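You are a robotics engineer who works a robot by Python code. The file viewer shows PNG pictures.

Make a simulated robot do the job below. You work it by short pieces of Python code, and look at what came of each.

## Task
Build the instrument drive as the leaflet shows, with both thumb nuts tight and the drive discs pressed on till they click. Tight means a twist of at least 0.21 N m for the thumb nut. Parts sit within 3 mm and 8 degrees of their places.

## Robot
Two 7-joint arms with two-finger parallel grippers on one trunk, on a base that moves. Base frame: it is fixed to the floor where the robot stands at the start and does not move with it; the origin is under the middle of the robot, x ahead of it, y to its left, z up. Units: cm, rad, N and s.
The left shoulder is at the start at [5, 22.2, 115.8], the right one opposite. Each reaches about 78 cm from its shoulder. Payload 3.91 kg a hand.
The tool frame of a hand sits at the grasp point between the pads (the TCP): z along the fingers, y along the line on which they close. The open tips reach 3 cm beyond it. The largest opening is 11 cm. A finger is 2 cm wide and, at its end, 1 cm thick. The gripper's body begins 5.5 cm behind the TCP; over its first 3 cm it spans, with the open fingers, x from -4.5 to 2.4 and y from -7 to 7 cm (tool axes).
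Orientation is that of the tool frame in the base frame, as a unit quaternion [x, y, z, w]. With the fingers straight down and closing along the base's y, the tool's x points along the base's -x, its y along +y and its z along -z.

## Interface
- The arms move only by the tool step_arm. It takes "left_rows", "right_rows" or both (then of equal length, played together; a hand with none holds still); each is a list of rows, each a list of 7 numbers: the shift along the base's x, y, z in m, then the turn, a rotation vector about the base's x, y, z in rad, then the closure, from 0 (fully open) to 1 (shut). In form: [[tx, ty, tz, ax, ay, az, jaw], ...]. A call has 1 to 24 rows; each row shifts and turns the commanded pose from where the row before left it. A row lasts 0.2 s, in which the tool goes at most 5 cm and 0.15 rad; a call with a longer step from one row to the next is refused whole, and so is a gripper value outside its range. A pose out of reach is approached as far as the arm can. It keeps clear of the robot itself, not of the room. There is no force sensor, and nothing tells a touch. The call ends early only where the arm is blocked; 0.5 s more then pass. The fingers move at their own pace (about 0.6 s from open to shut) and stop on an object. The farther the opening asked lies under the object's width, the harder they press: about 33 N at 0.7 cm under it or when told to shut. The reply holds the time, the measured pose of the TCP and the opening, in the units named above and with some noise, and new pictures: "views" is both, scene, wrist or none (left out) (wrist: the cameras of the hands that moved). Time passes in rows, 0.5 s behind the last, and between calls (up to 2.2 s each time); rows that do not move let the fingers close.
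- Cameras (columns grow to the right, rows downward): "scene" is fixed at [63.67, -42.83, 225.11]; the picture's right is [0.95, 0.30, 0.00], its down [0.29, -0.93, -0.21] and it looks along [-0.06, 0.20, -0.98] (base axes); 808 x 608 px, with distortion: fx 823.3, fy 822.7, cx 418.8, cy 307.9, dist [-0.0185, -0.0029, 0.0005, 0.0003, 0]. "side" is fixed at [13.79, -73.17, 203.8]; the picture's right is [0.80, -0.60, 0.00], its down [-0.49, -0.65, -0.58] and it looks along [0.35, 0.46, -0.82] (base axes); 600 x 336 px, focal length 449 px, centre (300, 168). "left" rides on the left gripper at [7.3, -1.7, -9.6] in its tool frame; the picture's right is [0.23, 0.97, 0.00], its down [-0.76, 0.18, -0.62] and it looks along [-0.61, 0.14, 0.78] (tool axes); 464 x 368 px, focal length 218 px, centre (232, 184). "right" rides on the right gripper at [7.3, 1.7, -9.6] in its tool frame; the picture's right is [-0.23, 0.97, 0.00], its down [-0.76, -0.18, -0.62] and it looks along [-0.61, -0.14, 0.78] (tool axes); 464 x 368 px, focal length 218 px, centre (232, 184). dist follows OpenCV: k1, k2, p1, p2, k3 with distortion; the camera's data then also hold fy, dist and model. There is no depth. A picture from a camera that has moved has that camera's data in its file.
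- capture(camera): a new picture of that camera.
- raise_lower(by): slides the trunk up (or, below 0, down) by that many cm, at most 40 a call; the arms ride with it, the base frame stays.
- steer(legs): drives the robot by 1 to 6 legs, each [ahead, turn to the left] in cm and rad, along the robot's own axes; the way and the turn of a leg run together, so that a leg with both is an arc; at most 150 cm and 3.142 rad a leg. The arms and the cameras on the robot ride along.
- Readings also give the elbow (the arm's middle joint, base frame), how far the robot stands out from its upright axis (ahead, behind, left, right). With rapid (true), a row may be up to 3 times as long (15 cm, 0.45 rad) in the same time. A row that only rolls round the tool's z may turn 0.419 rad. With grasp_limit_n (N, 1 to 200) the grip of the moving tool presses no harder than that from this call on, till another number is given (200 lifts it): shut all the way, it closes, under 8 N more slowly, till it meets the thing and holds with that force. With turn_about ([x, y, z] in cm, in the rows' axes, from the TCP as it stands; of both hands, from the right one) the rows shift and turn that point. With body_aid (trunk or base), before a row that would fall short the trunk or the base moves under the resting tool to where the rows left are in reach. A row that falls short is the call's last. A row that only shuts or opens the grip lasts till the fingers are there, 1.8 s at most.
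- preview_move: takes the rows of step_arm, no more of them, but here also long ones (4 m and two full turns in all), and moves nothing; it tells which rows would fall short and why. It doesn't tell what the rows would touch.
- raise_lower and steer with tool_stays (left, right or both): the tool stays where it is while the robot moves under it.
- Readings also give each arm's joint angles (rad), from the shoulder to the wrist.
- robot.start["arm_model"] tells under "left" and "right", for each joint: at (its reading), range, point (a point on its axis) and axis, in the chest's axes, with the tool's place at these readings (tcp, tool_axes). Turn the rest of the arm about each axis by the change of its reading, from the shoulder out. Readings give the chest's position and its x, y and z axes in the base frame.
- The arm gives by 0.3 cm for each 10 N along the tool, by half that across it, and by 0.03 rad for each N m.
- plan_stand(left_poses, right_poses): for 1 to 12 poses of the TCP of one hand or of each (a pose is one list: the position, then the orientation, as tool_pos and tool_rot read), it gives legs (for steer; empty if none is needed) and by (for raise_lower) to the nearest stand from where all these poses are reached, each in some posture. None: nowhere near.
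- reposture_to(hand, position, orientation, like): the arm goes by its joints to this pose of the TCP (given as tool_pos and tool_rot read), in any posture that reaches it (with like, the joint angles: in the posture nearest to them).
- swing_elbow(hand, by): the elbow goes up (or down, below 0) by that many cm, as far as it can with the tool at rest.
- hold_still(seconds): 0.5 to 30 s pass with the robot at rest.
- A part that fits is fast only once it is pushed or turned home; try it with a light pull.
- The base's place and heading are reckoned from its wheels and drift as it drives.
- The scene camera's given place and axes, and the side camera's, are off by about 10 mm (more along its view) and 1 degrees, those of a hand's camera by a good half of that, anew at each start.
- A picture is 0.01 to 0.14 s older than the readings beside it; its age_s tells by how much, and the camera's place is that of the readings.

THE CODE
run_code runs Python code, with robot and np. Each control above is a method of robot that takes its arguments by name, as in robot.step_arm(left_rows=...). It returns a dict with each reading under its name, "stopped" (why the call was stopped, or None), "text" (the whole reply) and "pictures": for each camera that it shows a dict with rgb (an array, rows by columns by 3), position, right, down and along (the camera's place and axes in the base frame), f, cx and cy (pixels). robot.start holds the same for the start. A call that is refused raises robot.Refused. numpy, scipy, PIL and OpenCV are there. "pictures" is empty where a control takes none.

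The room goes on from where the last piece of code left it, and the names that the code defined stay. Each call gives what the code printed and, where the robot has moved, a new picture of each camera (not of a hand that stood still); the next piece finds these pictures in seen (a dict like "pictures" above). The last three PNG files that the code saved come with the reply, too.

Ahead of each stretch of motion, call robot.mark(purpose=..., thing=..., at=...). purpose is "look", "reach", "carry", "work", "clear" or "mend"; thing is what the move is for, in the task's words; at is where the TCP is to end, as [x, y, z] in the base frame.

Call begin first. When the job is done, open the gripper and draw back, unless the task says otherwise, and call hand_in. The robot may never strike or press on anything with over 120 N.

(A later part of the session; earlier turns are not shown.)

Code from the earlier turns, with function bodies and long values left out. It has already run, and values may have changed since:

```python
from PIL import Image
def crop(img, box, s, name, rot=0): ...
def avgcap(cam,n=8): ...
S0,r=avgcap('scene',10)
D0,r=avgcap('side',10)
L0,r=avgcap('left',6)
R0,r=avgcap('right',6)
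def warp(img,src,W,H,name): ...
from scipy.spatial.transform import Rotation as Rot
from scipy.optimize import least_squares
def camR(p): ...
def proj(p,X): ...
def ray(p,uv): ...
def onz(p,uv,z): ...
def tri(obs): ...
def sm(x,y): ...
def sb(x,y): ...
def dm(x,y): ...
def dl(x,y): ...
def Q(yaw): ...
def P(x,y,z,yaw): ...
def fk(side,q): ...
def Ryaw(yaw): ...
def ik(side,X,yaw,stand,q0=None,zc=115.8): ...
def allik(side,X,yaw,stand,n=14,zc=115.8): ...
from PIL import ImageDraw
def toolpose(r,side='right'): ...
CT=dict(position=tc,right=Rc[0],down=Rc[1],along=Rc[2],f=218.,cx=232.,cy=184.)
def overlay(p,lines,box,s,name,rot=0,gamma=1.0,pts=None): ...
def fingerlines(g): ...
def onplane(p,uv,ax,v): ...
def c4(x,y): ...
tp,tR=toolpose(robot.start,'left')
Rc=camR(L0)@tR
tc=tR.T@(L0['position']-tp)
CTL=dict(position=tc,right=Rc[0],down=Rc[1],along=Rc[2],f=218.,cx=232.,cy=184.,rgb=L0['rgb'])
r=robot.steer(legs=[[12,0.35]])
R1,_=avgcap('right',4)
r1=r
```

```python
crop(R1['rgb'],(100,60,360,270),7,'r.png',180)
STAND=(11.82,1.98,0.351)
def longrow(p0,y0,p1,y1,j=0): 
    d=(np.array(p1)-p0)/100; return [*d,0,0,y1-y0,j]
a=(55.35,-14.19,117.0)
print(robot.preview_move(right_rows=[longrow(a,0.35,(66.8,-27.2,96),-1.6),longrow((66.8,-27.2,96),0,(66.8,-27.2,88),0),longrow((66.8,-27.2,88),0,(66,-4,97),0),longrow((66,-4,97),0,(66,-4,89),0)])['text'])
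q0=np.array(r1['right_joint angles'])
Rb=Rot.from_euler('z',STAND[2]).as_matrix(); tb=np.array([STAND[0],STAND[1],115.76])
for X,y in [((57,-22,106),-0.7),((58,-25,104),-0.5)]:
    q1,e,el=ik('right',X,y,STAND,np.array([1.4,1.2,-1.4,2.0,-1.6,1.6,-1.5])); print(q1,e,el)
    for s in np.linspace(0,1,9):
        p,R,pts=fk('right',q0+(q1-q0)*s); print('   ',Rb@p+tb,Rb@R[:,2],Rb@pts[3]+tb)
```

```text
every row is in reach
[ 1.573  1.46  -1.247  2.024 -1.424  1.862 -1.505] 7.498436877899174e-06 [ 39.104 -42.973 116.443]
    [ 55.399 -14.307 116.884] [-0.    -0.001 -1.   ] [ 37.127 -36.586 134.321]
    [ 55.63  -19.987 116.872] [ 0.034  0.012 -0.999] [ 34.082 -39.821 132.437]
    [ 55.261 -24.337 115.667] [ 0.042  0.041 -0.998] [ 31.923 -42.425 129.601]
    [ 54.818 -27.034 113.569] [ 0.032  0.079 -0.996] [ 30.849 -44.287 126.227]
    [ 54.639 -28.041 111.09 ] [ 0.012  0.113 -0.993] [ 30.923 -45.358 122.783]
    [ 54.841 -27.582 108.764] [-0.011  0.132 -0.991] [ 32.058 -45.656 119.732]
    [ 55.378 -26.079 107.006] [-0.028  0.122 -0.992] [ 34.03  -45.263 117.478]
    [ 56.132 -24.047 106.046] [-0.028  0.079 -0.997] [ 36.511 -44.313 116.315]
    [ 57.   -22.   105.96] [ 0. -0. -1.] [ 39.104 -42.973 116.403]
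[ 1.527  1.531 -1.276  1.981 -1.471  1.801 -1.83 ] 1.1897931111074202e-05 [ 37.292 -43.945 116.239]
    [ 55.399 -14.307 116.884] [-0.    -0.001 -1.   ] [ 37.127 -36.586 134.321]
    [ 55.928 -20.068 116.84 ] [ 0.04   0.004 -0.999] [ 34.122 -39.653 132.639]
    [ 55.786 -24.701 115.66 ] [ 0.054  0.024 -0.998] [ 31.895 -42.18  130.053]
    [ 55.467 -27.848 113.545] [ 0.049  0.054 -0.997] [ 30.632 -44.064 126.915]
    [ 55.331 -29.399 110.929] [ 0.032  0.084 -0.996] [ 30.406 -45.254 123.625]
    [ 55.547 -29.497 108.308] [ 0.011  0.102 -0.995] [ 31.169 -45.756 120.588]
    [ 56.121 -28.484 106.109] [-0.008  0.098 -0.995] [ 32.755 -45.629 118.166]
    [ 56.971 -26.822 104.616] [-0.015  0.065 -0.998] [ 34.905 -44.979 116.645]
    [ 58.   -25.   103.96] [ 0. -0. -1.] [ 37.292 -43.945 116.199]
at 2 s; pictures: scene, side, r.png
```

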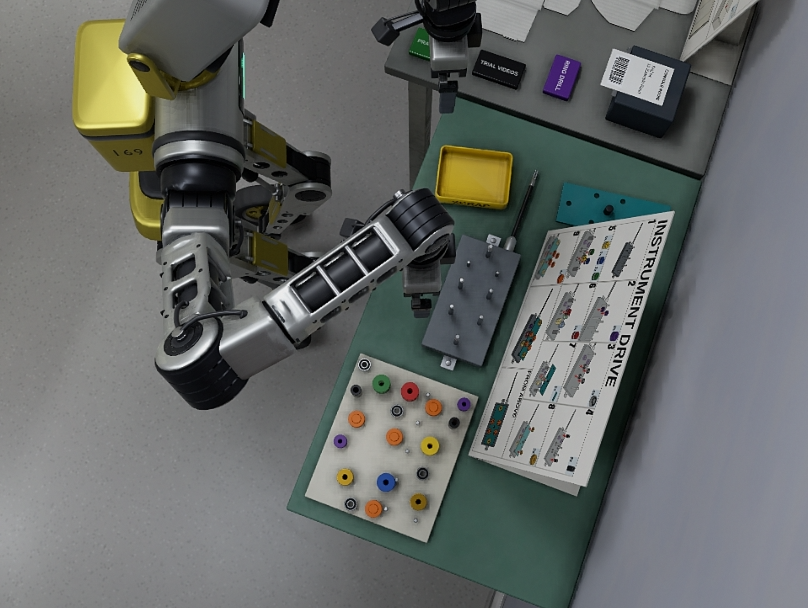

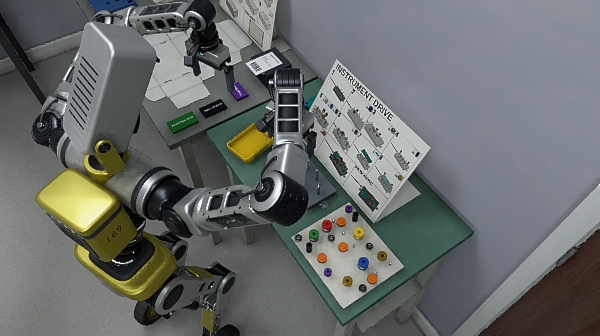

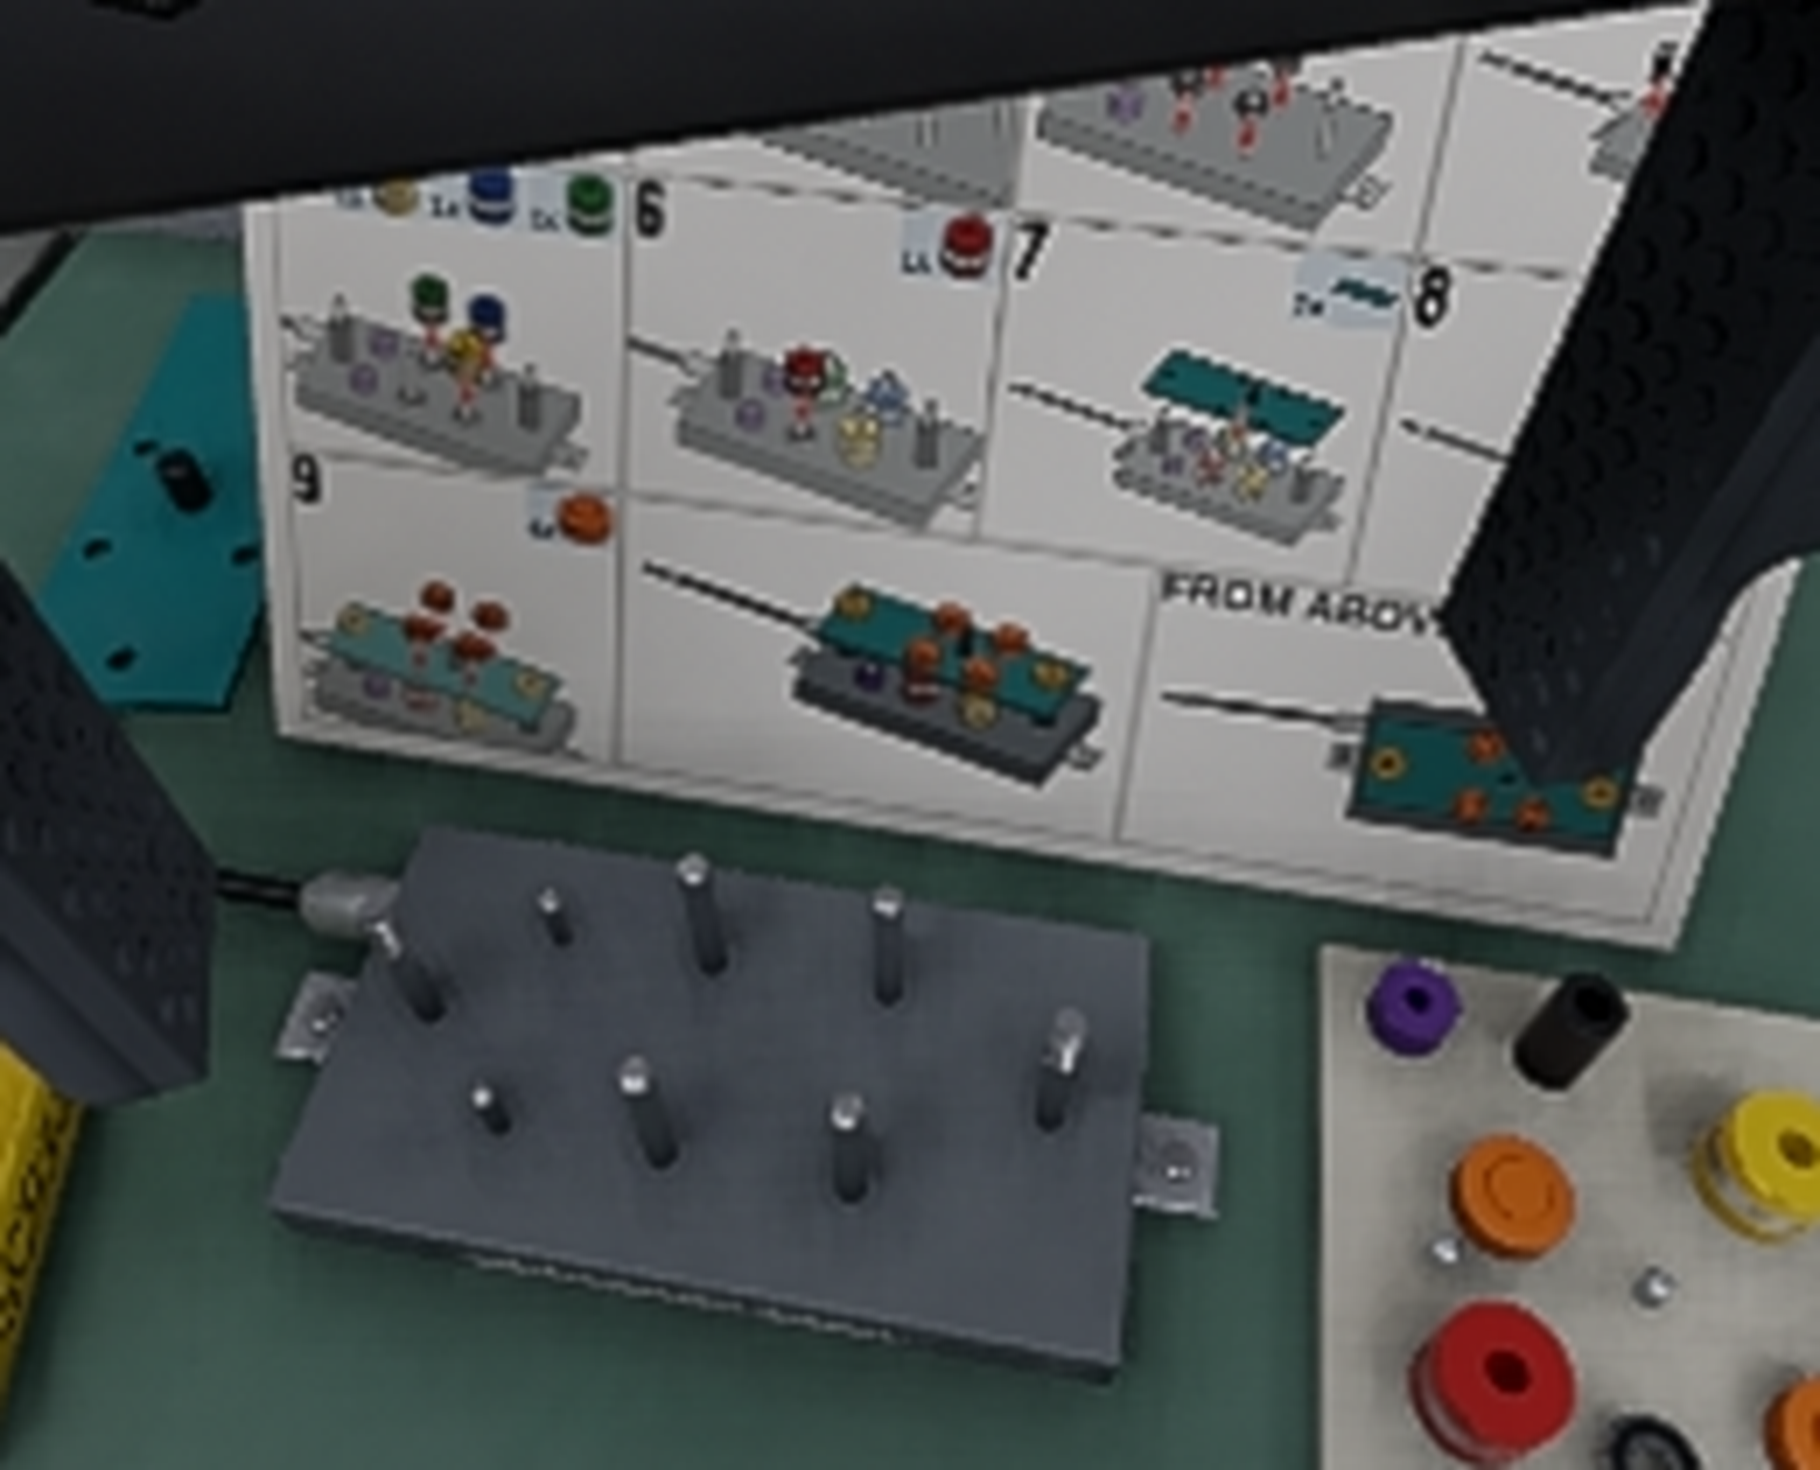

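```python
X=(59,-21,104.5); y=-0.45
q1,e,el=ik('right',X,y,STAND,np.array([1.4,1.2,-1.4,2.0,-1.6,1.6,-1.5])); print(q1,e,el)
r=robot.reposture_to(hand='right',position=list(X),orientation=list(Q(y)),like=list(q1))
print(r['text'])
R2,_=avgcap('right',4); r2=r
print(R2['position'],R2['along'])
crop(R2['rgb'],(0,0,464,280),4,'r.png',180)
```

```text
[ 1.546  1.402 -1.278  1.963 -1.47   1.82  -1.767] 9.880689719009403e-06 [ 40.625 -42.036 116.201]
time_s: 5.8
left_tool_pos: [50.35, 14.53, 120.15]
left_tool_rot: [-0.174, 0.985, 0.001, -0.001]
left_finger_gap: 10.98
left_joint angles: [2.033, 0.134, -1.403, 1.335, -1.159, 1.881, -1.836]
left_elbow: [33.29, 35.2, 129.44]
right_tool_pos: [58.99, -21.05, 104.48]
right_tool_rot: [0.221, 0.975, 0.001, -0.002]
right_finger_gap: 11.0
right_joint angles: [1.494, 1.401, -1.223, 1.963, -1.471, 1.829, -1.77]
right_elbow: [40.92, -41.92, 116.03]
trunk travel left (down, up): [-40.0, 8.2]
robot x, y, heading: [12.11, 1.59, 0.353]
stands out: [44.9, 29.3, 30.6, 57.5]
chest position: [11.87, 1.99, 115.95]
chest axes: [[0.9389, 0.3443, 0.0], [-0.3443, 0.9389, 0.0], [0.0, 0.0, 1.0]]
[ 53.29 -16.52 114.18] [ 0.483 -0.387 -0.785]
at 6 s; pictures: scene, right, side, r.png
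```

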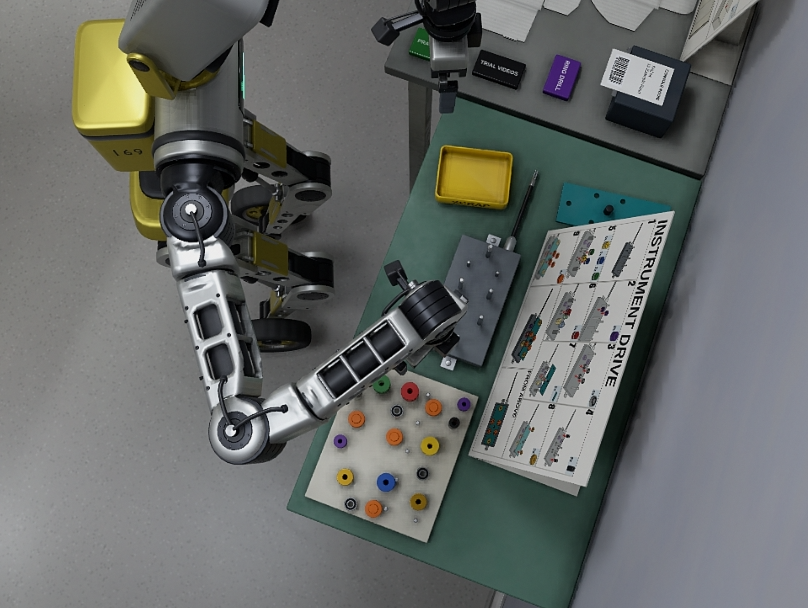

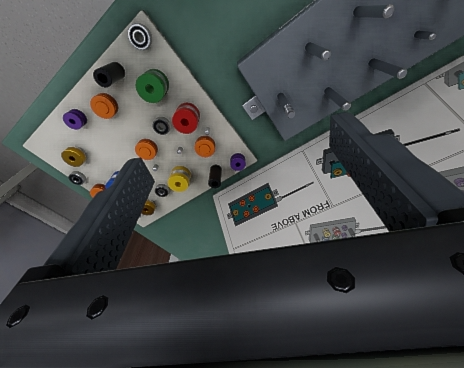

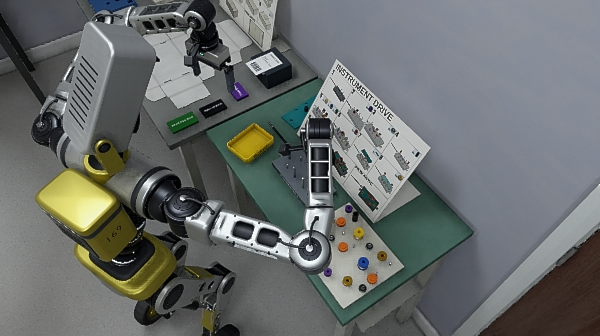

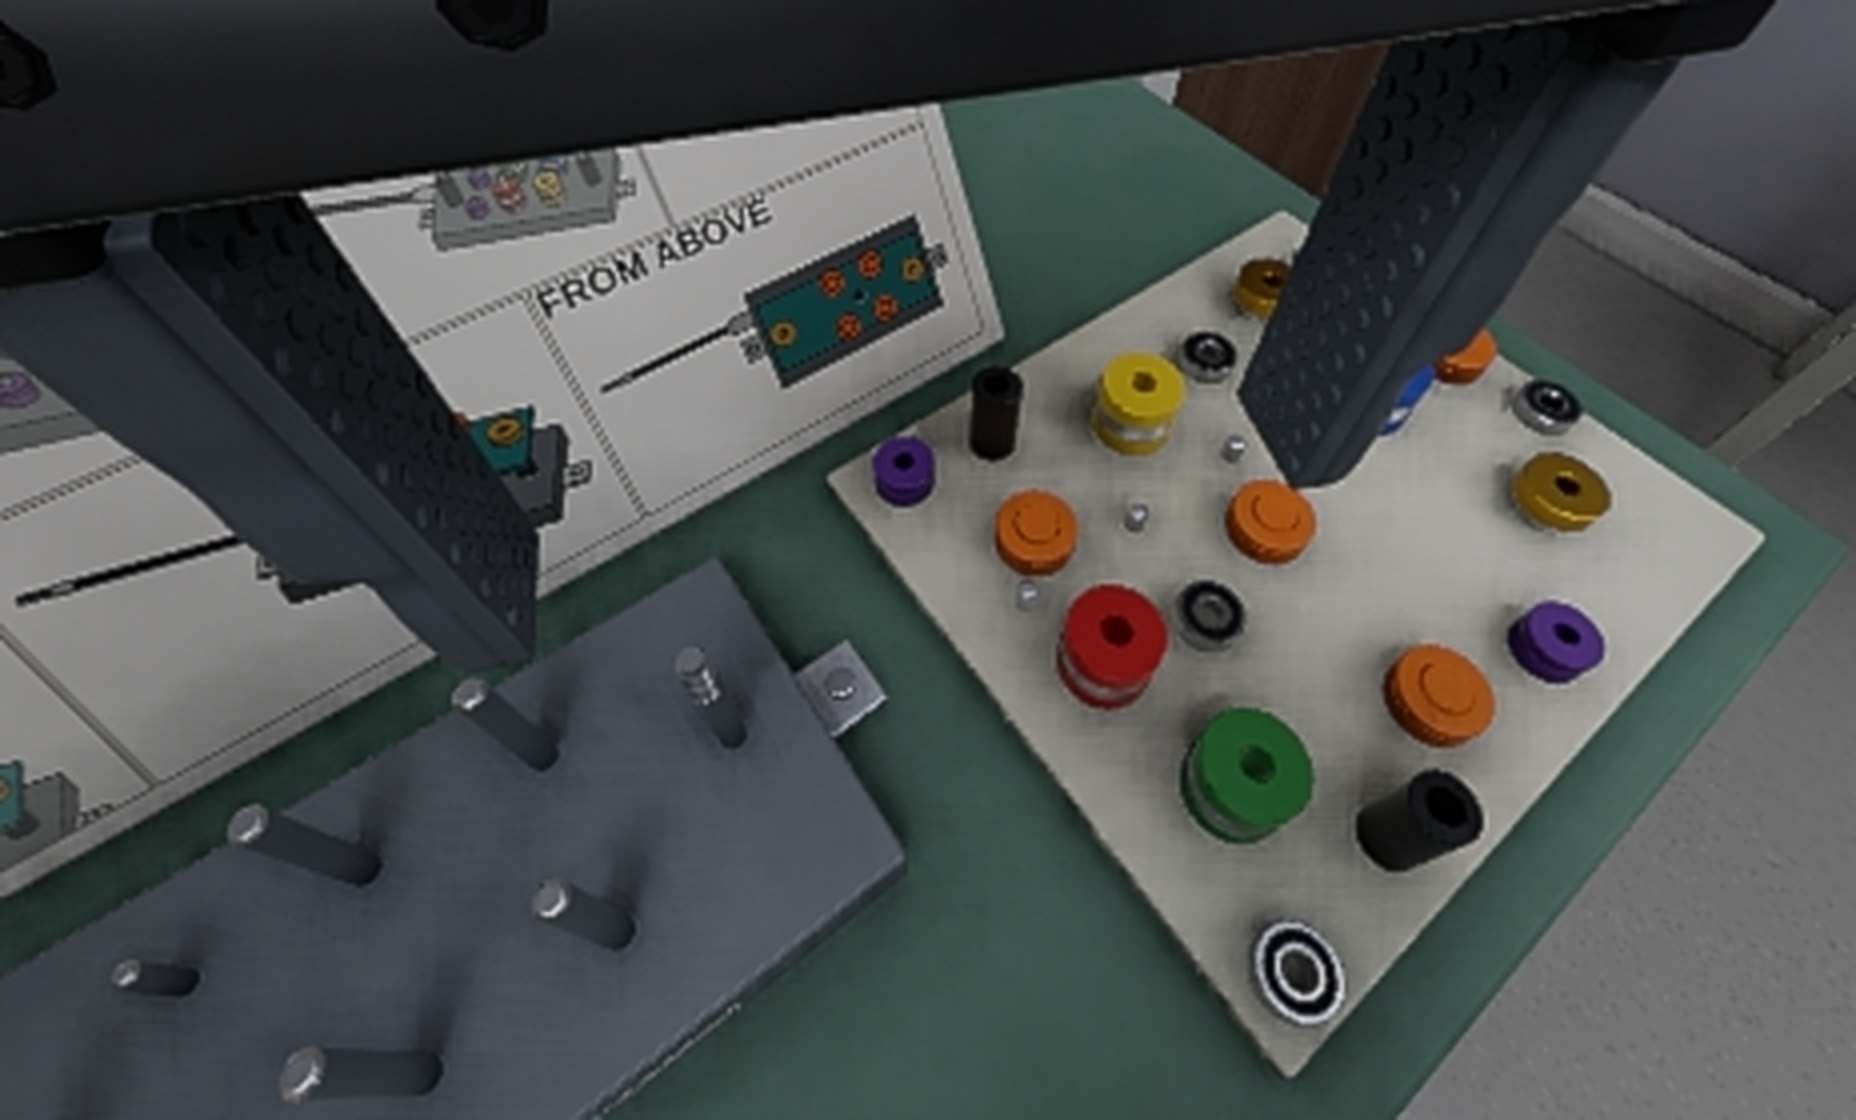

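```python
import time, copy
def rv(v): return Rot.from_rotvec(v).as_matrix()
HE_R=np.array([[-0.2272,0.9738,0],[-0.762,-0.1778,-0.6227],[-0.6064,-0.1415,0.7825]]); u,s,vt=np.linalg.svd(HE_R); HE_R=u@vt
HE_t=np.array([7.33,1.71,-9.63])
for pic,rr in [(R0,robot.start),(R1,r1),(R2,r2)]:
    tp,tR=toolpose(rr); print(tR.T@(pic['position']-tp), Rot.from_matrix((camR(pic)@tR)@HE_R.T).as_rotvec())
PAR={}; PRI={}
def addp(n,v,sig=None):
    PAR[n]=np.atleast_1d(np.array(v,float)).copy()
    PRI[n]=(PAR[n].copy(),np.broadcast_to(np.array(50. if sig is None else sig,float),PAR[n].shape).copy())
VIEWS={}
def meastool(pic,rr):
    tp,tR=toolpose(rr)
    R2_=camR(pic).T@HE_R; p2=np.array(pic['position'])-R2_@HE_t
    Rm=tR@rv(Rot.from_matrix(tR.T@R2_).as_rotvec()/2)
    p2=np.array(pic['position'])-Rm@HE_t
    return (tp+p2)/2,Rm
def addview(n,pic,rr,epoch):
    p,R=meastool(pic,rr)
    VIEWS[n]=dict(kind='right',pic=pic,p=p,R=R,epoch=epoch,gap=rr['right_finger_gap'])
    addp('v_'+n,np.zeros(6),[.05]*3+[.0015]*3)
def addfixed(n,pic,cam):
    VIEWS[n]=dict(kind=cam,pic=pic)
    if 'c_'+cam not in PAR: addp('c_'+cam,np.zeros(6),[1.5]*3+[.02]*3)
addp('he',np.zeros(6),[.8]*3+[.012]*3)
addp('ep0',np.zeros(3),[1,1,.02])
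def truetool(n,P_=None):
    P_=PAR if P_ is None else P_
    V=VIEWS[n]; d=P_['v_'+n]; p=V['p']+d[:3]; R=rv(d[3:])@V['R']
    if V['epoch']!=1:
        e=P_['ep%d'%V['epoch']]; Re=rv([0,0,e[2]]); c=np.array([60.,-15,0]); p=Re@(p-c)+c+[e[0],e[1],0]; R=Re@R
    return p,R
def handcam(p,R,P_=None):
    P_=PAR if P_ is None else P_
    h=P_['he']; Rc=rv(h[3:])@HE_R@R.T
    return dict(position=p+R@(HE_t+h[:3]),right=Rc[0],down=Rc[1],along=Rc[2],f=218.,cx=232.,cy=184.)
def cam(n,P_=None):
    P_=PAR if P_ is None else P_
    V=VIEWS[n]
    if V['kind']=='right':
        c=handcam(*truetool(n,P_),P_); c['rgb']=V['pic']['rgb']; return c
    d=P_['c_'+V['kind']]; c=dict(V['pic']); Rc=rv(d[3:])@camR(V['pic'])
    c.update(position=np.array(V['pic']['position'])+d[:3],right=Rc[0],down=Rc[1],along=Rc[2]); return c
addfixed('S0',S0,'scene'); addfixed('D0',D0,'side')
addview('R0',R0,robot.start,0); addview('R1',R1,r1,1); addview('R2',R2,r2,1)
OBS=[]
for k,(a,b) in pts.items():
    OBS+= [('S0',k,np.array(a,float)),('D0',k,np.array(b,float))]
    addp('p_'+k,tri([(S0,a),(D0,b)])[0])
o2=dict(green=(1259,763),red=(1117,632),yellow=(1143,381),pur1=(904,461),pur2=(1567,633),nut1=(1568,485),sp1=(1446,803),sp2=(998,384),mat_fl=(827,479),mat_nl=(1287,1080),mat_nr=(1765,536),mat_fr=(1283,210),base_fr=(715,558),base_nr=(905,855),studR=(690,660),shFR=(468,693),shNR=(549,897),shFL=(245,822),shNL=(300,1075),pinF=(123,973),leaf_br=(1003,337))
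o1=dict(pur1=(1418,998),red=(1506,1370),yellow=(1798,1149),sp2=(1595,996),mat_fl=(1323,946),base_fl=(426,826),base_fr=(1148,939),base_nr=(1117,1362),base_nl=(272,1203),studL=(378,922),studR=(1069,1025),pinF=(548,898),pinN=(482,1094),shFL=(693,867),shNL=(634,1071),shFR=(888,900),shNR=(848,1108),leaf_br=(1675,950),leaf_bl=(280,738))
o0=dict(green=(804,601),red=(779,488),yellow=(954,337),blue=(1183,398),pur1=(735,333),pur2=(1150,646),nut1=(1272,552),nut2=(1166,304),sp1=(893,663),sp2=(823,290),mat_fl=(687,332),mat_nl=(708,808),mat_nr=(1459,679),mat_fr=(1268,256),base_fr=(559,349),base_nr=(558,568),shFR=(318,326),shNR=(292,441),studR=(442,350),leaf_br=(912,280))
OBS+=[('R2',k,np.array([464-x/4,280-y/4])) for k,(x,y) in o2.items()]
OBS+=[('R1',k,np.array([360-x/7,270-y/7])) for k,(x,y) in o1.items()]
OBS+=[('R0',k,np.array([400-x/6,260-y/6])) for k,(x,y) in o0.items()]
def solve(resfun,names,loss='soft_l1',fs=1.5):
    sizes=[len(PAR[n]) for n in names]; idx=np.cumsum([0]+sizes)
    def unpack(x):
        P_=dict(PAR)
        for i,n in enumerate(names): P_[n]=x[idx[i]:idx[i+1]]
        return P_
    x0=np.concatenate([PAR[n] for n in names]); m=np.concatenate([PRI[n][0] for n in names]); sg=np.concatenate([PRI[n][1] for n in names])
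    def f(x):
        r_=resfun(unpack(x)); r_=np.sign(r_)*fs*np.sqrt(np.log1p((r_/fs)**2)) if loss=='cauchy' else r_
        return np.r_[r_,(x-m)/sg]
    s=least_squares(f,x0,method='lm',max_nfev=len(x0)*12)
    PAR.update({n:v.copy() for n,v in unpack(s.x).items() if n in names})
    C=np.linalg.inv(s.jac.T@s.jac); sd=np.sqrt(np.diag(C))
    return {n:sd[idx[i]:idx[i+1]] for i,n in enumerate(names)}
def ptres(P_):
    out=[]
    for v in VIEWS:
        ob=[o for o in OBS if o[0]==v]
        if ob: out.append(((proj(cam(v,P_),[P_['p_'+o[1]] for o in ob])-[o[2] for o in ob])/0.35).ravel())
    return np.concatenate(out)
t=time.time(); sd=solve(ptres,list(PAR)); print(time.time()-t, np.std(ptres(PAR))*.35)
for n in PAR: print(n,PAR[n],sd[n])
```

```text
[ 7.297  1.745 -9.753] [-0.    -0.    -0.003]
[ 7.146  1.478 -9.62 ] [ 0.001 -0.003  0.002]
[ 7.138  1.64  -9.667] [0.    0.    0.001]
Traceback (most recent call last):
  File "code14", line 48, in <module>
    for k,(a,b) in pts.items():
                   ^^^^^^^^^
AttributeError: 'numpy.ndarray' object has no attribute 'items'. Did you mean: 'item'?
at 6 s; pictures: none, as the robot has not moved
```

```python
PTS0={'mat_nl':(sm(351,66),dm(216,750)),'mat_fl':(sm(942,285),dm(625,505)),'mat_fr':(sm(686,1015),dm(1010,957)),'mat_nr':(sm(74,779),dm(585,1252)),
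'green':(sm(457,217),dm(376,724)),'red':(sm(599,256),dm(468,658)),'yellow':(sm(699,529),dm(693,713)),'blue':(sm(479,711),dm(724,923)),
'pur1':(sm(870,319),dm(623,546)),'pur2':(sm(250,506),dm(475,991)),'nut1':(sm(274,685),dm(612,1055)),'nut2':(sm(641,808),dm(856,879)),
'sp1':(sm(329,248),dm(344,797)),'sp2':(sm(821,412),dm(668,583)),
'base_nl':(sb(212,420),dm(85,222)),'base_fl':(sb(442,497),dm(275,122)),'base_fr':(sb(289,941),dm(536,425)),'base_nr':(sb(48,855),dm(335,545)),
'studL':(sb(321,467),dm(207,135)),'studR':(sb(190,824),dm(410,378)),'shNL':(sb(206,598),dm(238,261)),'shFL':(sb(324,641),dm(337,214)),'shNR':(sb(167,705),dm(300,338)),'shFR':(sb(285,747),dm(399,284)),
'pinN':(sb(235,528),dm(191,240)),'pinF':(sb(349,570),dm(284,188)),
'leaf_tl':((674.5,210.5),dl(452,70)),'leaf_tr':((586,487),dl(1208,782)),'leaf_br':((469,456),dl(752,1385)),'leaf_bl':((548,230),dl(133,668))}
OBS=[]
for k,(a,b) in PTS0.items():
    OBS+= [('S0',k,np.array(a,float)),('D0',k,np.array(b,float))]
    addp('p_'+k,tri([(S0,a),(D0,b)])[0])
o2=dict(green=(1259,763),red=(1117,632),yellow=(1143,381),pur1=(904,461),pur2=(1567,633),nut1=(1568,485),sp1=(1446,803),sp2=(998,384),mat_fl=(827,479),mat_nl=(1287,1080),mat_nr=(1765,536),mat_fr=(1283,210),base_fr=(715,558),base_nr=(905,855),studR=(690,660),shFR=(468,693),shNR=(549,897),shFL=(245,822),shNL=(300,1075),pinF=(123,973),leaf_br=(1003,337))
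o1=dict(pur1=(1418,998),red=(1506,1370),yellow=(1798,1149),sp2=(1595,996),mat_fl=(1323,946),base_fl=(426,826),base_fr=(1148,939),base_nr=(1117,1362),base_nl=(272,1203),studL=(378,922),studR=(1069,1025),pinF=(548,898),pinN=(482,1094),shFL=(693,867),shNL=(634,1071),shFR=(888,900),shNR=(848,1108),leaf_br=(1675,950),leaf_bl=(280,738))
o0=dict(green=(804,601),red=(779,488),yellow=(954,337),blue=(1183,398),pur1=(735,333),pur2=(1150,646),nut1=(1272,552),nut2=(1166,304),sp1=(893,663),sp2=(823,290),mat_fl=(687,332),mat_nl=(708,808),mat_nr=(1459,679),mat_fr=(1268,256),base_fr=(559,349),base_nr=(558,568),shFR=(318,326),shNR=(292,441),studR=(442,350),leaf_br=(912,280))
OBS+=[('R2',k,np.array([464-x/4,280-y/4])) for k,(x,y) in o2.items()]
OBS+=[('R1',k,np.array([360-x/7,270-y/7])) for k,(x,y) in o1.items()]
OBS+=[('R0',k,np.array([400-x/6,260-y/6])) for k,(x,y) in o0.items()]
def solve(resfun,names,loss='cauchy',fs=2.0,it=12):
    sizes=[len(PAR[n]) for n in names]; idx=np.cumsum([0]+sizes)
    def unpack(x):
        P_=dict(PAR)
        for i,n in enumerate(names): P_[n]=x[idx[i]:idx[i+1]]
        return P_
    x=np.concatenate([PAR[n] for n in names]); m=np.concatenate([PRI[n][0] for n in names]); sg=np.concatenate([PRI[n][1] for n in names])
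    for k in range(it):
        r0=resfun(unpack(x))
        if k<3 or k%3==0:
            J=np.empty((len(r0),len(x)))
            for j in range(len(x)):
                y=x.copy(); y[j]+=1e-5; J[:,j]=(resfun(unpack(y))-r0)/1e-5
        w=1/(1+(r0/fs)**2) if (loss=='cauchy') else np.ones(len(r0))
        H=J.T@(J*w[:,None])+np.diag(1/sg**2); g=J.T@(w*r0)+(x-m)/sg**2
        dx=-np.linalg.solve(H,g); x=x+dx
        if np.abs(dx).max()<1e-4: break
    PAR.update({n:v.copy() for n,v in unpack(x).items() if n in names})
    sd=np.sqrt(np.diag(np.linalg.inv(H)))
    return {n:sd[idx[i]:idx[i+1]] for i,n in enumerate(names)}
def ptres(P_):
    out=[]
    for v in VIEWS:
        ob=[o for o in OBS if o[0]==v]
        if ob: out.append(((proj(cam(v,P_),[P_['p_'+o[1]] for o in ob])-[o[2] for o in ob])/0.35).ravel())
    return np.concatenate(out)
t=time.time(); solve(ptres,list(PAR),loss='l2',it=4); sd=solve(ptres,list(PAR)); print(time.time()-t, np.std(ptres(PAR))*.35)
for n in PAR: print(n,PAR[n],sd[n])
```

```text
1.0924072265625 0.220898771935839
he [-0.459 -0.352  0.686  0.005  0.001 -0.005] [0.154 0.207 0.682 0.004 0.006 0.007]
ep0 [ 0.139 -0.228 -0.004] [0.207 0.222 0.003]
c_scene [ 0.266 -0.276  0.604 -0.003 -0.003  0.   ] [0.832 0.678 0.811 0.005 0.006 0.008]
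c_side [ 0.5   -1.13   1.751 -0.006  0.006 -0.002] [0.787 0.667 0.828 0.005 0.006 0.008]
v_R0 [ 0.    -0.001 -0.001 -0.     0.    -0.   ] [0.05  0.05  0.047 0.001 0.001 0.001]
v_R1 [ 0.003  0.004 -0.024  0.    -0.     0.001] [0.05  0.05  0.047 0.001 0.001 0.001]
v_R2 [-0.004 -0.002  0.022  0.    -0.    -0.001] [0.05  0.05  0.048 0.001 0.001 0.001]
p_mat_nl [ 47.94  -23.758  86.048] [0.139 0.129 0.769]
p_mat_fl [ 69.385 -24.946  86.119] [0.215 0.216 0.765]
p_mat_fr [ 68.077 -50.439  86.122] [0.32  0.261 0.755]
p_mat_nr [ 46.578 -49.263  86.053] [0.271 0.202 0.756]
p_green [ 53.1   -27.954  88.923] [0.155 0.136 0.754]
p_red [ 58.064 -27.758  88.806] [0.168 0.152 0.756]
p_yellow [ 63.926 -35.395  88.856] [0.217 0.192 0.749]
p_blue [ 58.789 -43.13   88.787] [0.247 0.191 0.755]
p_pur1 [ 67.342 -27.005  87.674] [0.206 0.203 0.757]
p_pur2 [ 49.464 -39.03   87.586] [0.203 0.158 0.752]
p_nut1 [ 52.068 -44.33   87.599] [0.24 0.18 0.75]
p_nut2 [ 64.756 -44.533  87.666] [0.273 0.223 0.759]
p_sp1 [ 49.559 -30.335  89.954] [0.156 0.134 0.75 ]
p_sp2 [ 66.622 -30.649  89.945] [0.21  0.201 0.748]
p_base_nl [58.714  1.411 87.472] [0.259 0.247 0.826]
p_base_fl [69.346  0.893 87.662] [0.288 0.282 0.803]
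p_base_fr [ 68.411 -19.883  87.402] [0.21  0.212 0.766]
p_base_nr [ 57.561 -19.363  87.395] [0.162 0.151 0.77 ]
p_studL [63.93  -0.943 92.687] [0.257 0.251 0.786]
p_studR [ 63.015 -17.429  93.413] [0.184 0.184 0.751]
p_shNL [60.907 -7.892 92.865] [0.209 0.203 0.765]
p_shFL [66.131 -8.209 92.946] [0.227 0.226 0.759]
p_shNR [ 60.693 -12.704  92.862] [0.188 0.183 0.762]
p_shFR [ 65.848 -12.993  92.907] [0.208 0.209 0.756]
p_pinN [61.153 -3.699 89.773] [0.234 0.225 0.797]
p_pinF [66.318 -4.058 90.012] [0.248 0.243 0.777]
p_leaf_tl [ 88.007   6.18  112.195] [0.402 0.454 0.77 ]
p_leaf_tr [ 85.73  -35.734 111.9  ] [0.336 0.362 0.752]
p_leaf_br [ 70.661 -34.906  85.798] [0.247 0.234 0.759]
p_leaf_bl [72.871  7.212 85.991] [0.339 0.331 0.818]
at 6 s; pictures: none, as the robot has not moved
```

```python
CMD=dict(p=np.array([59,-21,104.5]),yaw=-0.45,gap=11.0)
LOG=[]
def plan(wps,acc=1.6):
    # wps: dicts p, yaw, gap, v (cm a row on the way to it), r (corner radius at it)
    K=[np.r_[CMD['p'],CMD['yaw'],CMD['gap']]]; V=[]; RR=[0]
    for w in wps:
        k=K[-1].copy()
        if 'p' in w: k[:3]=w['p']
        if 'z' in w: k[2]=w['z']
        if 'd' in w: k[:3]+=w['d']
        if 'yaw' in w: k[3]=w['yaw']
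        if 'gap' in w: k[4]=w['gap']
        K.append(k); V.append(w.get('v',4.5)); RR.append(w.get('r',0))
    K=np.array(K)
    def ln(d): return max(np.linalg.norm(d[:3]),abs(d[3])*32,abs(d[4])*1.2,1e-6)
    L=[ln(K[i+1]-K[i]) for i in range(len(V))]
    D=[K[0]]; DV=[V[0]]
    for i in range(len(V)):
        r0=min(RR[i],L[i]*.95,L[i-1]*.95) if i>0 else 0
        r1_=min(RR[i+1],L[i]*.95,L[i+1]*.95) if i<len(V)-1 else 0
        if r0+r1_>L[i]: r1_=max(L[i]-r0,0)
        a=D[-1]; b=K[i+1]-(K[i+1]-K[i])*r1_/L[i]
        for s in np.linspace(0,1,40)[1:]: D.append(a+(b-a)*s); DV.append(V[i])
        if r1_>0:
            RR[i+1]=r1_; c=K[i+1]+(K[i+2]-K[i+1])*r1_/L[i+1]
            for s in np.linspace(0,1,30)[1:]: D.append((1-s)**2*b+2*s*(1-s)*K[i+1]+s*s*c); DV.append(V[i]*(1-s)+V[i+1]*s)
        elif i<len(V)-1:
            RR[i+1]=0
            u1=(K[i+1]-K[i])[:3]; u2=(K[i+2]-K[i+1])[:3]
            if u1@u2<0.9*np.linalg.norm(u1)*np.linalg.norm(u2): DV[-1]=0.4
    D=np.array(D); ds=np.array([ln(d) for d in np.diff(D,axis=0)]); v=np.array(DV,float); v[0]=min(v[0],.6); v[-1]=min(v[-1],.4)
    for i in range(1,len(v)): v[i]=min(v[i],np.sqrt(v[i-1]**2+2*acc*ds[i-1]))
    for i in range(len(v)-2,-1,-1): v[i]=min(v[i],np.sqrt(v[i+1]**2+2*acc*ds[i]))
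    T=np.r_[0,np.cumsum(ds/((v[1:]+v[:-1])/2))]; n=max(1,int(np.ceil(T[-1]-1e-6)))
    ts=np.linspace(0,T[-1],n+1); return np.array([np.interp(ts,T,D[:,j]) for j in range(5)]).T
def torows(S):
    d=np.diff(S,axis=0); return [[*map(float,d[i,:3]/100),0.,0.,float(d[i,3]),float(np.clip(1-S[i+1,4]/11,0,1))] for i in range(len(d))]
def play(S,views='wrist',quiet=False,**kw):
    rows=torows(S); n=len(rows); k=int(np.ceil(n/24)); cuts=np.linspace(0,n,k+1).round().astype(int)
    for a,b in zip(cuts[:-1],cuts[1:]):
        r=robot.step_arm(right_rows=rows[a:b],views=views if b==n else 'none',**kw)
        CMD.update(p=S[b,:3].copy(),yaw=S[b,3],gap=S[b,4])
        if r['stopped']: print('STOPPED',r['stopped'],r['text']); raise RuntimeError('stopped')
    global LAST; LAST=r; LOG.append((copy.deepcopy(CMD),{k:v for k,v in r.items() if k!='pictures'}))
    if not quiet: rep(r,n)
    return r
def rep(r,n=0):
    p,R=toolpose(r); e=Rot.from_matrix(R@Ryaw(CMD['yaw']).T).as_rotvec()
    print('t',r['time_s'],'n',n,'cmd',CMD['p'],round(CMD['yaw'],3),'err',p-CMD['p'],e,'gap',r['right_finger_gap'],'q',r['right_joint angles'])
def go(*wps,**kw): return play(plan(list(wps)),**kw)
def snap(n,epoch=None,k=3):
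    pic,_=avgcap('right',k); addview(n,pic,LAST,EPOCH if epoch is None else epoch); VIEWS[n]['cmd']=copy.deepcopy(CMD)
    tp,tR=toolpose(LAST); print(n,'cam in tool',tR.T@(pic['position']-tp)); return pic
EPOCH=1
r=go(dict(p=(67.3,-27.0,95.5),yaw=-1.62,gap=3.8))
print(r['text']); print(r['pictures']['right']['position'])
R3=snap('R3'); print(R3['position'])
crop(R3['rgb'],(60,0,404,280),5,'r.png',180)
```

```text
t 8.7 n 11 cmd [ 67.3 -27.   95.5] -1.62 err [ 0.11  0.04 -0.07] [-0.    -0.003 -0.003] gap 3.83 q [1.398, 1.344, -1.407, 1.571, -1.609, 1.566, -0.942]
time_s: 8.7
left_tool_pos: [50.34, 14.53, 120.15]
left_tool_rot: [-0.174, 0.985, 0.001, -0.001]
left_finger_gap: 10.98
left_joint angles: [2.037, 0.134, -1.403, 1.332, -1.157, 1.883, -1.836]
left_elbow: [33.29, 35.2, 129.44]
right_tool_pos: [67.41, -26.96, 95.43]
right_tool_rot: [0.725, 0.688, 0.001, 0.001]
right_finger_gap: 3.83
right_joint angles: [1.398, 1.344, -1.407, 1.571, -1.609, 1.566, -0.942]
right_elbow: [42.31, -40.91, 114.46]
right joints allow a turn about the tool's z of: [3.84, -1.92]
trunk travel left (down, up): [-40.0, 8.2]
robot x, y, heading: [12.11, 1.59, 0.353]
stands out: [49.0, 29.3, 30.6, 56.2]
chest position: [11.99, 2.15, 115.8]
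chest axes: [[0.9389, 0.3443, 0.0], [-0.3443, 0.9389, 0.0], [0.0, 0.0, 1.0]]
[ 69.4  -19.74 105.11]
R3 cam in tool [ 7.315  1.637 -9.675]
[ 69.4  -19.74 105.11]
at 9 s; pictures: scene, right, side, r.png
```

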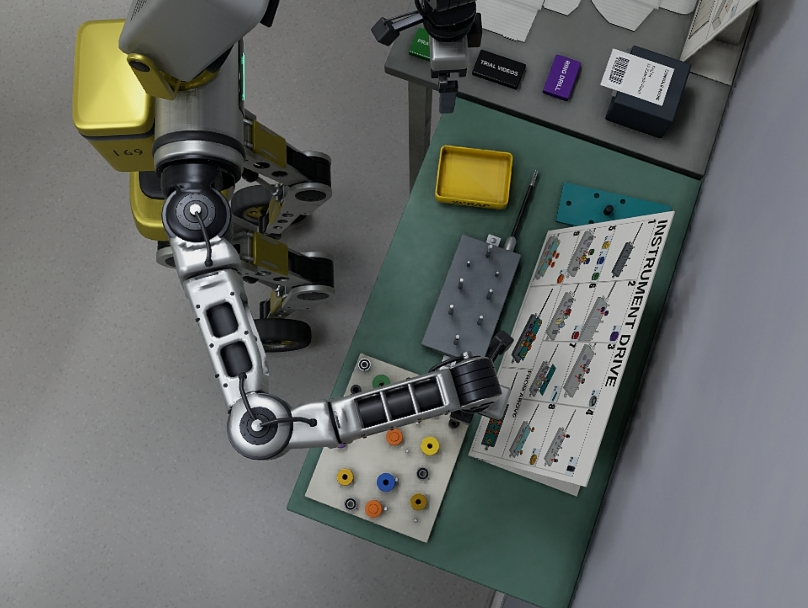

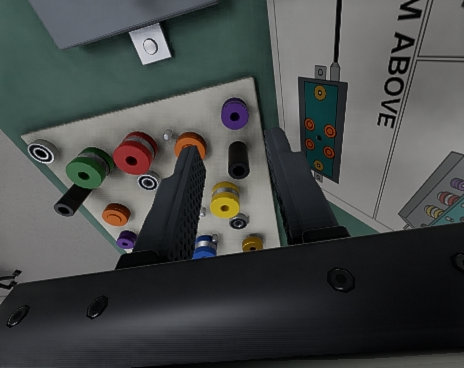

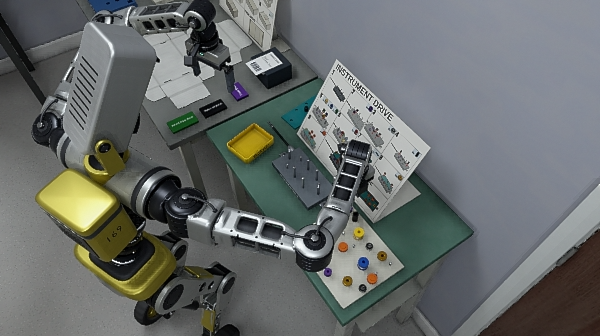

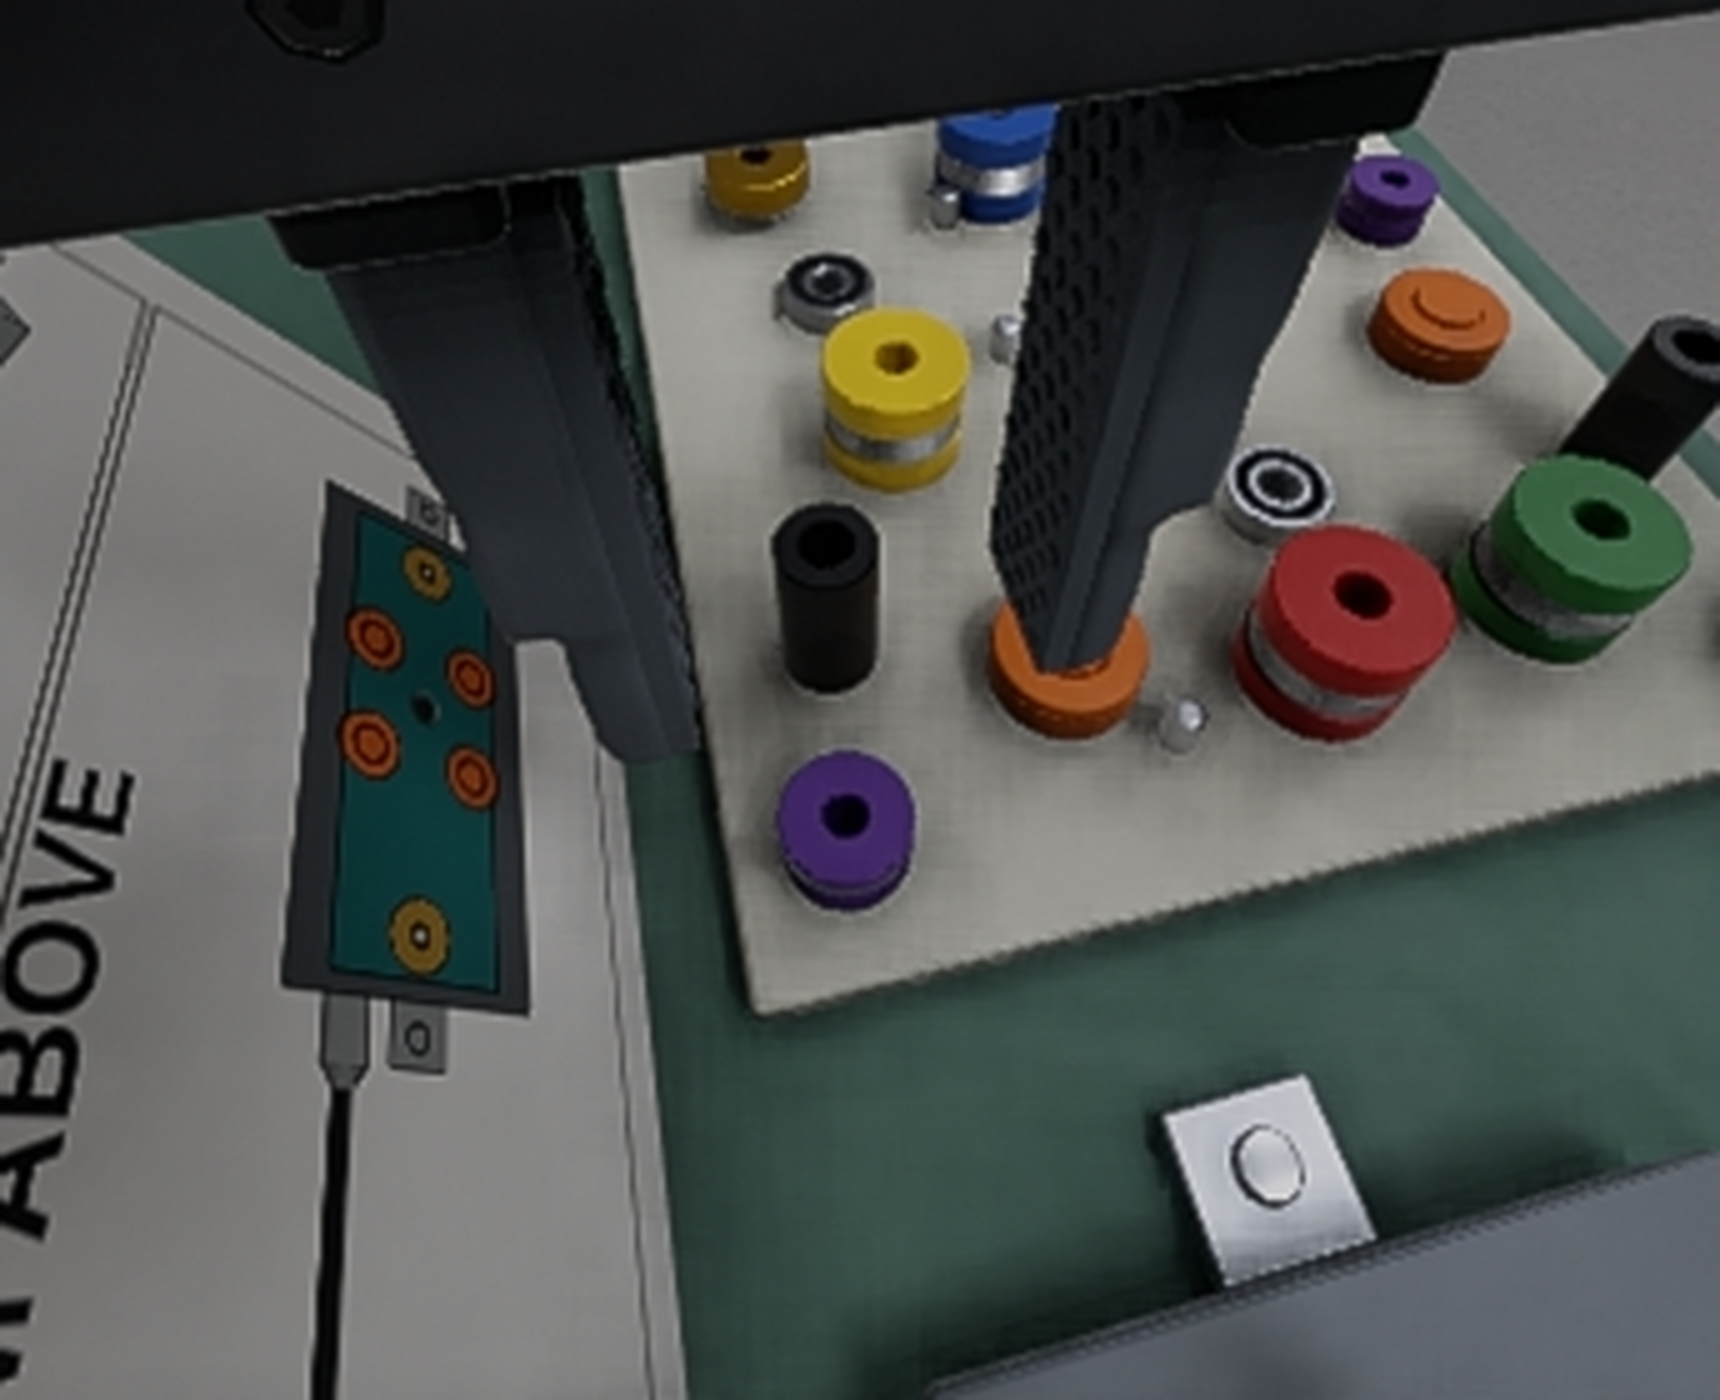

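```python
def tiles(items,name,s=12,half=20,gamma=0.55,cols=4):
    ims=[]
    for img,(u,v) in items:
        a=np.pad(img,((half,half),(half,half),(0,0)),mode='edge')[v:v+2*half,u:u+2*half]
        a=(255*(a/255.)**gamma).astype(np.uint8)
        im=Image.fromarray(a).resize((2*half*s,)*2,Image.BICUBIC); d=ImageDraw.Draw(im)
        for k in range(0,2*half,5):
            d.line([(k*s,0),(k*s,6)],fill=(255,0,0)); d.line([(0,k*s),(6,k*s)],fill=(255,0,0))
            if k%10==0: d.text((k*s+2,8),str(u-half+k),fill=(255,0,0)); d.text((8,k*s+18 if k==0 else k*s-4),str(v-half+k),fill=(255,0,0))
        ims.append(im)
    W=2*half*s; rows=int(np.ceil(len(ims)/cols)); o=Image.new('RGB',(W*min(cols,len(ims)),W*rows))
    for i,im in enumerate(ims): o.paste(im,((i%cols)*W,(i//cols)*W))
    o.save(name)
tiles([(R2['rgb'],(145,170)),(R2['rgb'],(335,130)),(R3['rgb'],(195,160)),(R3['rgb'],(270,140))],'t.png',s=15,half=25,cols=2)
```

```text
at 9 s; pictures: t.png
```

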